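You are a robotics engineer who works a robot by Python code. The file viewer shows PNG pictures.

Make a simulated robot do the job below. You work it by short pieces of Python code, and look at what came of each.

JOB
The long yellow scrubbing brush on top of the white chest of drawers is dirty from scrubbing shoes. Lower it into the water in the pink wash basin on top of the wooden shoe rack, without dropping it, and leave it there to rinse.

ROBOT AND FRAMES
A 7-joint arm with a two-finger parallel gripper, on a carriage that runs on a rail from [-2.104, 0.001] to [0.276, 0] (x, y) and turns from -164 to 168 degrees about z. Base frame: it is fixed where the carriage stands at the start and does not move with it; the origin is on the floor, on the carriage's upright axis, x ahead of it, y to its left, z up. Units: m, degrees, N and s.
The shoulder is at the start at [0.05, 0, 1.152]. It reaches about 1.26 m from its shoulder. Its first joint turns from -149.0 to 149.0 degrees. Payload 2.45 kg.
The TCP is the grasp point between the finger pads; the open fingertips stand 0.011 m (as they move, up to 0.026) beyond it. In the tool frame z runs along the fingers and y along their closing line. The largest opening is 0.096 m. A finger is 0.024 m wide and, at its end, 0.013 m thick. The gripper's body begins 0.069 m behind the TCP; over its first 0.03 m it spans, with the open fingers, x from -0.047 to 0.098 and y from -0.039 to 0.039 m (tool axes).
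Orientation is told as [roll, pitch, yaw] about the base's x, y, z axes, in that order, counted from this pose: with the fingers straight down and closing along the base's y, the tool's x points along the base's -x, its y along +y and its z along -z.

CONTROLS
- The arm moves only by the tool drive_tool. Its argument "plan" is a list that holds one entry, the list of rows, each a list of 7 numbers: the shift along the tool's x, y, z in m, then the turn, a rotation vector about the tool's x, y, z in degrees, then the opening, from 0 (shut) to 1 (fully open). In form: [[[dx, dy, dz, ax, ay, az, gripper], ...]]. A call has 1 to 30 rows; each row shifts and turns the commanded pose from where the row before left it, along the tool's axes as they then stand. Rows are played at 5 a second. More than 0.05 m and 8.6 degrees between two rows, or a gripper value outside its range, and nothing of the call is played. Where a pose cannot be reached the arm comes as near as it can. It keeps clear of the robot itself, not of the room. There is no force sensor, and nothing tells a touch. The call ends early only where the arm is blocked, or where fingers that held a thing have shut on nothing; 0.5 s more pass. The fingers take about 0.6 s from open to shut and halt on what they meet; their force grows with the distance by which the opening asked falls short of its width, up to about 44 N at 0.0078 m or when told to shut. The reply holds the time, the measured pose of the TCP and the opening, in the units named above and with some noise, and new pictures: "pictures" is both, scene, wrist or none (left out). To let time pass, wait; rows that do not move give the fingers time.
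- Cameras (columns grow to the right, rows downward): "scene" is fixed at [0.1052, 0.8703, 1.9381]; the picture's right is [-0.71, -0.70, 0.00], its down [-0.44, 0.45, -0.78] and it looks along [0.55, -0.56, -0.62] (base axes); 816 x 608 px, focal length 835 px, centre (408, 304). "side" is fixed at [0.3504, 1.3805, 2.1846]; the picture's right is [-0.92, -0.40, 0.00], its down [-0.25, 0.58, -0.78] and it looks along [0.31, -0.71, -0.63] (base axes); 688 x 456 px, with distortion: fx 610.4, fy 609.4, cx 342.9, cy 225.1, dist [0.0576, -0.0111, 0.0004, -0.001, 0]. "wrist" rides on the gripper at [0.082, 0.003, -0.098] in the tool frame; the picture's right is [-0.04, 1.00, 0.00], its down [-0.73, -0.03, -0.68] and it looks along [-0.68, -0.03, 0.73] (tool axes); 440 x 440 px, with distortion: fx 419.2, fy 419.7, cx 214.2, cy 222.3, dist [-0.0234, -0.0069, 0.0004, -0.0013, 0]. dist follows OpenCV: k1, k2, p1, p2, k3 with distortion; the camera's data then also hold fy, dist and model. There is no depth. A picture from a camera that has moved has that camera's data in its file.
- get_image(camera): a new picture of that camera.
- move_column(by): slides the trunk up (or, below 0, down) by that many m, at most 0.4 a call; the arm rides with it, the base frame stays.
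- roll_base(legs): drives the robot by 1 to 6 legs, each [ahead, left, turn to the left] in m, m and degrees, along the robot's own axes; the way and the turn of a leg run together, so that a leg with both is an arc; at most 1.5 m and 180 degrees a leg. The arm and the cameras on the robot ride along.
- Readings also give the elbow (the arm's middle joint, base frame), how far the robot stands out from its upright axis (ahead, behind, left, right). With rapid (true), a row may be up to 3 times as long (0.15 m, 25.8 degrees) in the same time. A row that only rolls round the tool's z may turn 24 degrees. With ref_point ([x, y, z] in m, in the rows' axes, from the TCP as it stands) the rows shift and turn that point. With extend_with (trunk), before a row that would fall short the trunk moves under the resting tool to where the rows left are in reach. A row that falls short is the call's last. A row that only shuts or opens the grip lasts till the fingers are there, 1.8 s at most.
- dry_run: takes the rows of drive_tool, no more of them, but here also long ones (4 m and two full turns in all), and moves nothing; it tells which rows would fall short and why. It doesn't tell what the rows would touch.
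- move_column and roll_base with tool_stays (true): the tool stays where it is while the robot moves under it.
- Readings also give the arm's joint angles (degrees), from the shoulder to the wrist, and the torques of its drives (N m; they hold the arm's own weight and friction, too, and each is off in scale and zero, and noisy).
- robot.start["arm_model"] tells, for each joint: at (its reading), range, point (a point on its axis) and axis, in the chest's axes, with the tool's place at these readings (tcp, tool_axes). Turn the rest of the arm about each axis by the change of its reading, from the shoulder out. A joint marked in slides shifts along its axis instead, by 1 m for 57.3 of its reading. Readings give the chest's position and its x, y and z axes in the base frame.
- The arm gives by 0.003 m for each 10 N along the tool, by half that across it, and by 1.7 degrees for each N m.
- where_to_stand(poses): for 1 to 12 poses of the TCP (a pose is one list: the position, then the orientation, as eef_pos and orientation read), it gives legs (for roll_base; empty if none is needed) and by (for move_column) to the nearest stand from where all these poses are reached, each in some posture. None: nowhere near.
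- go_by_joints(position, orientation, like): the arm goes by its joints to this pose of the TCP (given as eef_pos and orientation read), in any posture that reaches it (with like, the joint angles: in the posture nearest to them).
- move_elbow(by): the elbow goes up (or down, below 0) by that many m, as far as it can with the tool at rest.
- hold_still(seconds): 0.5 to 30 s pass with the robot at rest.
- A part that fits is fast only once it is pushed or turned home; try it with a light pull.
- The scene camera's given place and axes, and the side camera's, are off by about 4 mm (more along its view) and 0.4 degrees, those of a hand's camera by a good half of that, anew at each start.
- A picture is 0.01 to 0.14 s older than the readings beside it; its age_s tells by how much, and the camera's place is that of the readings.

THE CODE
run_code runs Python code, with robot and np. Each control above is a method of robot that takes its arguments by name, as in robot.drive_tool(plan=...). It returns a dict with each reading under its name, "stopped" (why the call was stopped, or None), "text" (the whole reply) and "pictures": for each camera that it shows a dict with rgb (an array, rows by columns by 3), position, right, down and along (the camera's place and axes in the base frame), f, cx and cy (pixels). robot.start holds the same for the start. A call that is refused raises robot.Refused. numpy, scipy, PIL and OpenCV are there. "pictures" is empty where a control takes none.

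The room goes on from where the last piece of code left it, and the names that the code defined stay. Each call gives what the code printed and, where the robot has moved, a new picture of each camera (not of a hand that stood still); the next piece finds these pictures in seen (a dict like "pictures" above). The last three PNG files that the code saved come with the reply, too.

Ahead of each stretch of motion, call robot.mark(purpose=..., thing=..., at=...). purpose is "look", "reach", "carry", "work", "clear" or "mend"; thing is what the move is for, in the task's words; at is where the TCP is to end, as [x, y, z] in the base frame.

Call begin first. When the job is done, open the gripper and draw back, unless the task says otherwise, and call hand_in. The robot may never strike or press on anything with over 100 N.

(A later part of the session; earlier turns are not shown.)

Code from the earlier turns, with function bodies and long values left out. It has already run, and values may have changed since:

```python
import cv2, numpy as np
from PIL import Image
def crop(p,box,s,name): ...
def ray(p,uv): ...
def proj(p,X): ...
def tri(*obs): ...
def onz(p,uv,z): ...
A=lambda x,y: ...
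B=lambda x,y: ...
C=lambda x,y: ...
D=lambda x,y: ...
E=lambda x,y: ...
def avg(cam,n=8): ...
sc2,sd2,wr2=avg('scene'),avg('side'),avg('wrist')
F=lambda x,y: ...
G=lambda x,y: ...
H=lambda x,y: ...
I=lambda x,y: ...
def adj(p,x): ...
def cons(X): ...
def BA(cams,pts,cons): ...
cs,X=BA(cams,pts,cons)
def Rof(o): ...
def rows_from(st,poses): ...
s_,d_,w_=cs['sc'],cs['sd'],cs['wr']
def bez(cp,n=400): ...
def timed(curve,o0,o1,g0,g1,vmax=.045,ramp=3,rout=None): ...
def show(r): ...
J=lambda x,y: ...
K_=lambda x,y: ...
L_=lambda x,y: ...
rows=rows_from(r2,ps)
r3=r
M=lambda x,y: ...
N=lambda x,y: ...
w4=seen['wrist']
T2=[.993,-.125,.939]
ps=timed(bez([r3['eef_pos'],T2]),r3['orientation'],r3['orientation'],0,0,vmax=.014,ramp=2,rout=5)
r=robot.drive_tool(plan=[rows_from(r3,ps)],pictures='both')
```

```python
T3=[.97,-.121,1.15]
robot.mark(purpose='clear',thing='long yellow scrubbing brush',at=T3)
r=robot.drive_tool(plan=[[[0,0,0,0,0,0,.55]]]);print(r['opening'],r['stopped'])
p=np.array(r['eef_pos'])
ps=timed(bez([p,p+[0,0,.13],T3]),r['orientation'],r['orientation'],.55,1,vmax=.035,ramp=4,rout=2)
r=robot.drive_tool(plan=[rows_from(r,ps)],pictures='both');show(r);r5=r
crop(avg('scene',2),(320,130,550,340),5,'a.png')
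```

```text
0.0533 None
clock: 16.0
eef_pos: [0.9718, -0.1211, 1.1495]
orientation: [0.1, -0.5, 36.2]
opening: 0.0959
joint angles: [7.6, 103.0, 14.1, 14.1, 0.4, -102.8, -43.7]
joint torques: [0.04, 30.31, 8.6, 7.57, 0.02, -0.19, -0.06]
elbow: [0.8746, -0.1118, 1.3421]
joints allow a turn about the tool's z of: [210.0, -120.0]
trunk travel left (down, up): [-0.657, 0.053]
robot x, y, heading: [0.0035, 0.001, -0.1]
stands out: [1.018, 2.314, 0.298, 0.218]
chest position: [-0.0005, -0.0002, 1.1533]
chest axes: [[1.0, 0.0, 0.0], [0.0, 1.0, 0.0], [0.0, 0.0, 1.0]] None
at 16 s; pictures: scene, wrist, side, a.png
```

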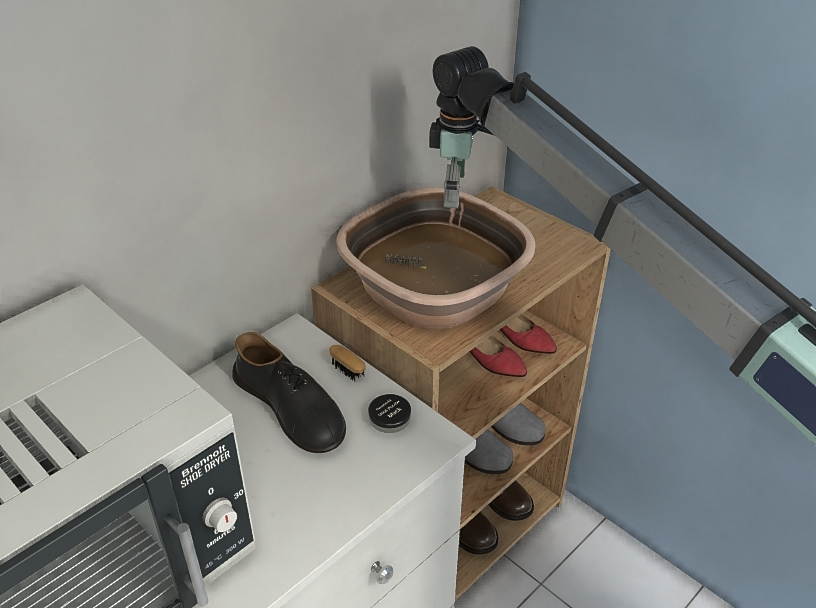

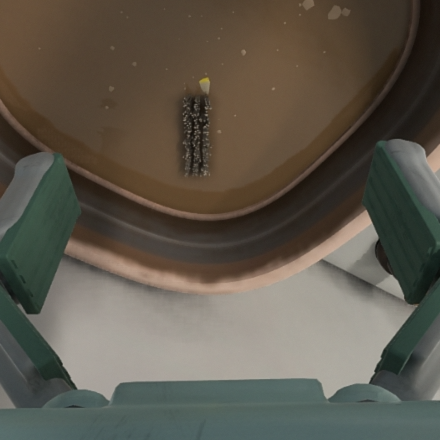

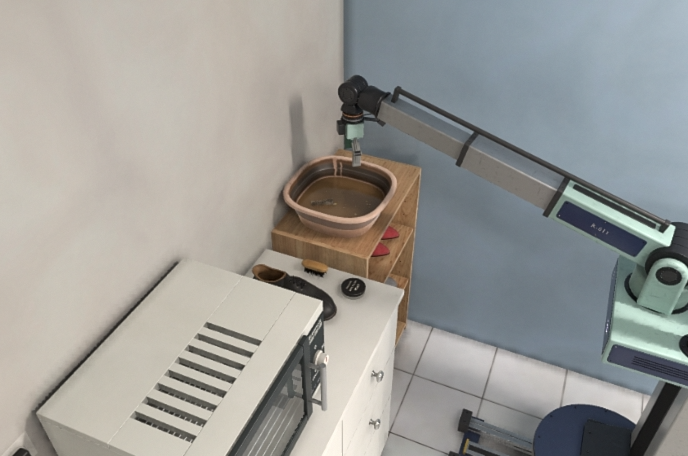

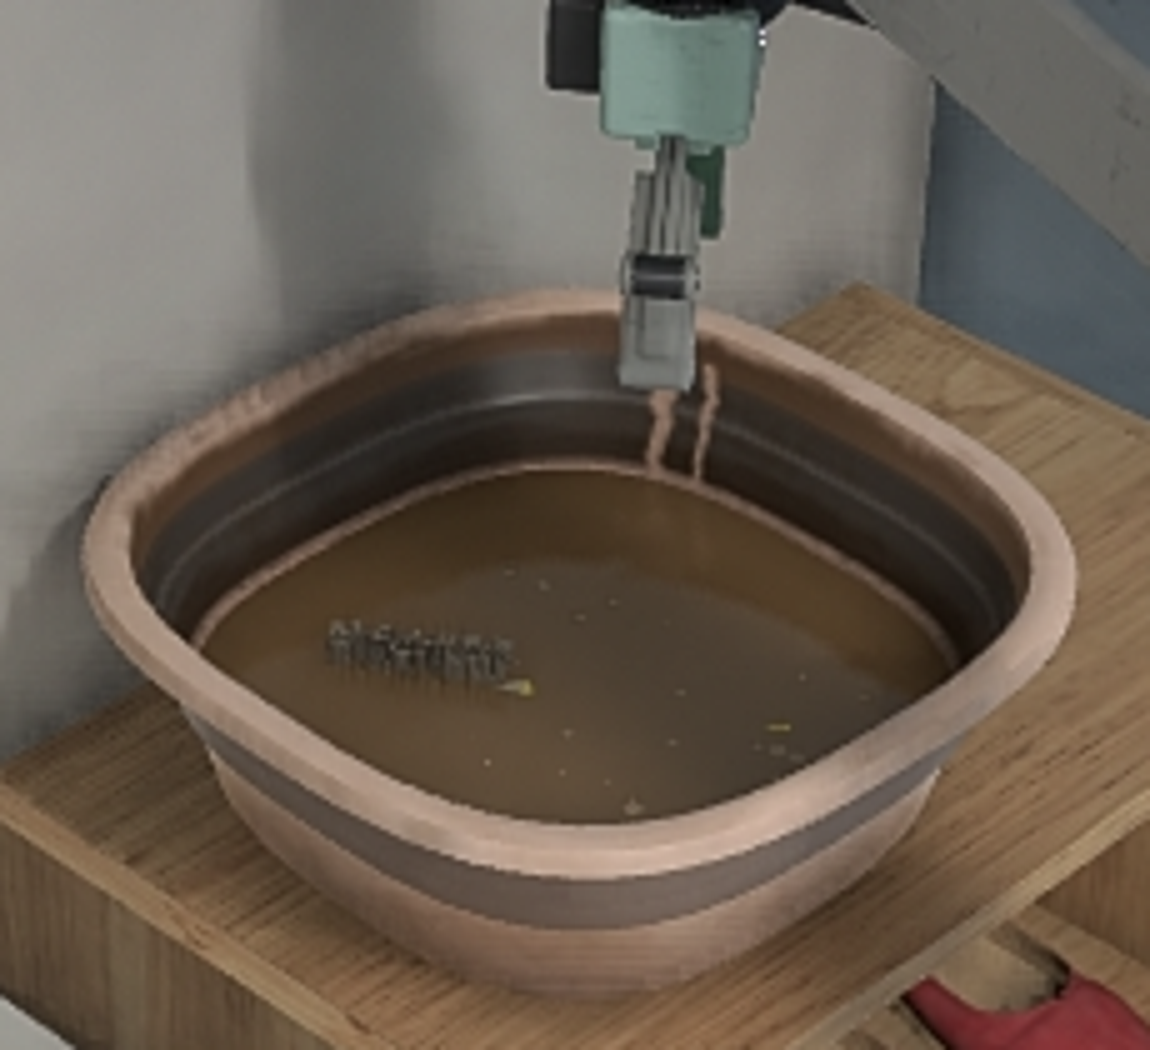

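```python
e=avg('scene',4);w=avg('wrist',2)
Image.fromarray(np.hstack([sc2['rgb'][170:600,150:630],e['rgb'][170:600,150:630]])).save('a.png')
crop(w,(100,0,320,240),4,'b.png')
```

```text
at 16 s; pictures: a.png, b.png
```

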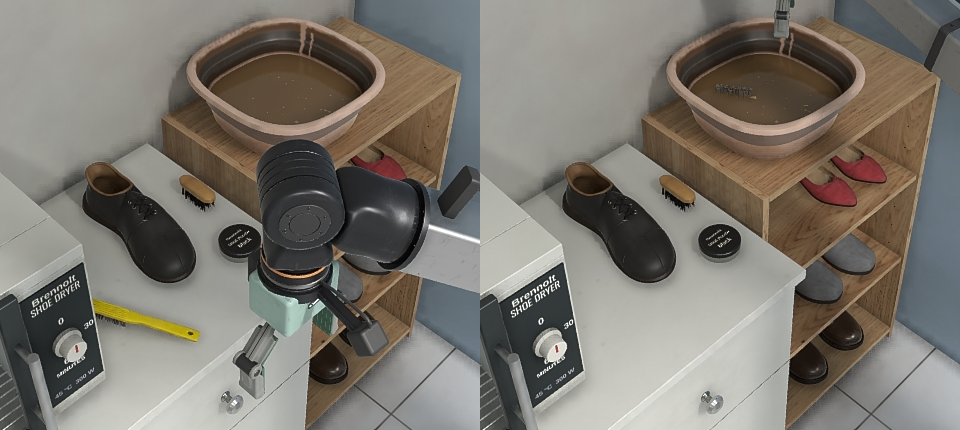

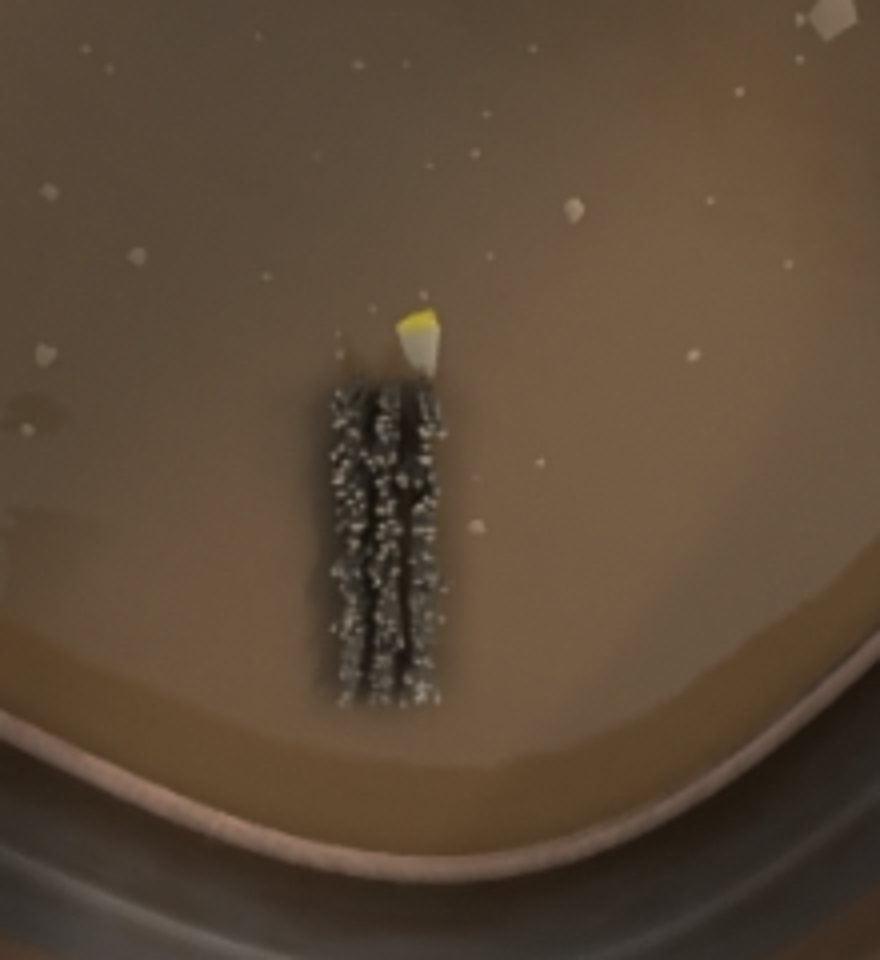

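Request:
hand_in()

```text
Handed in.
```

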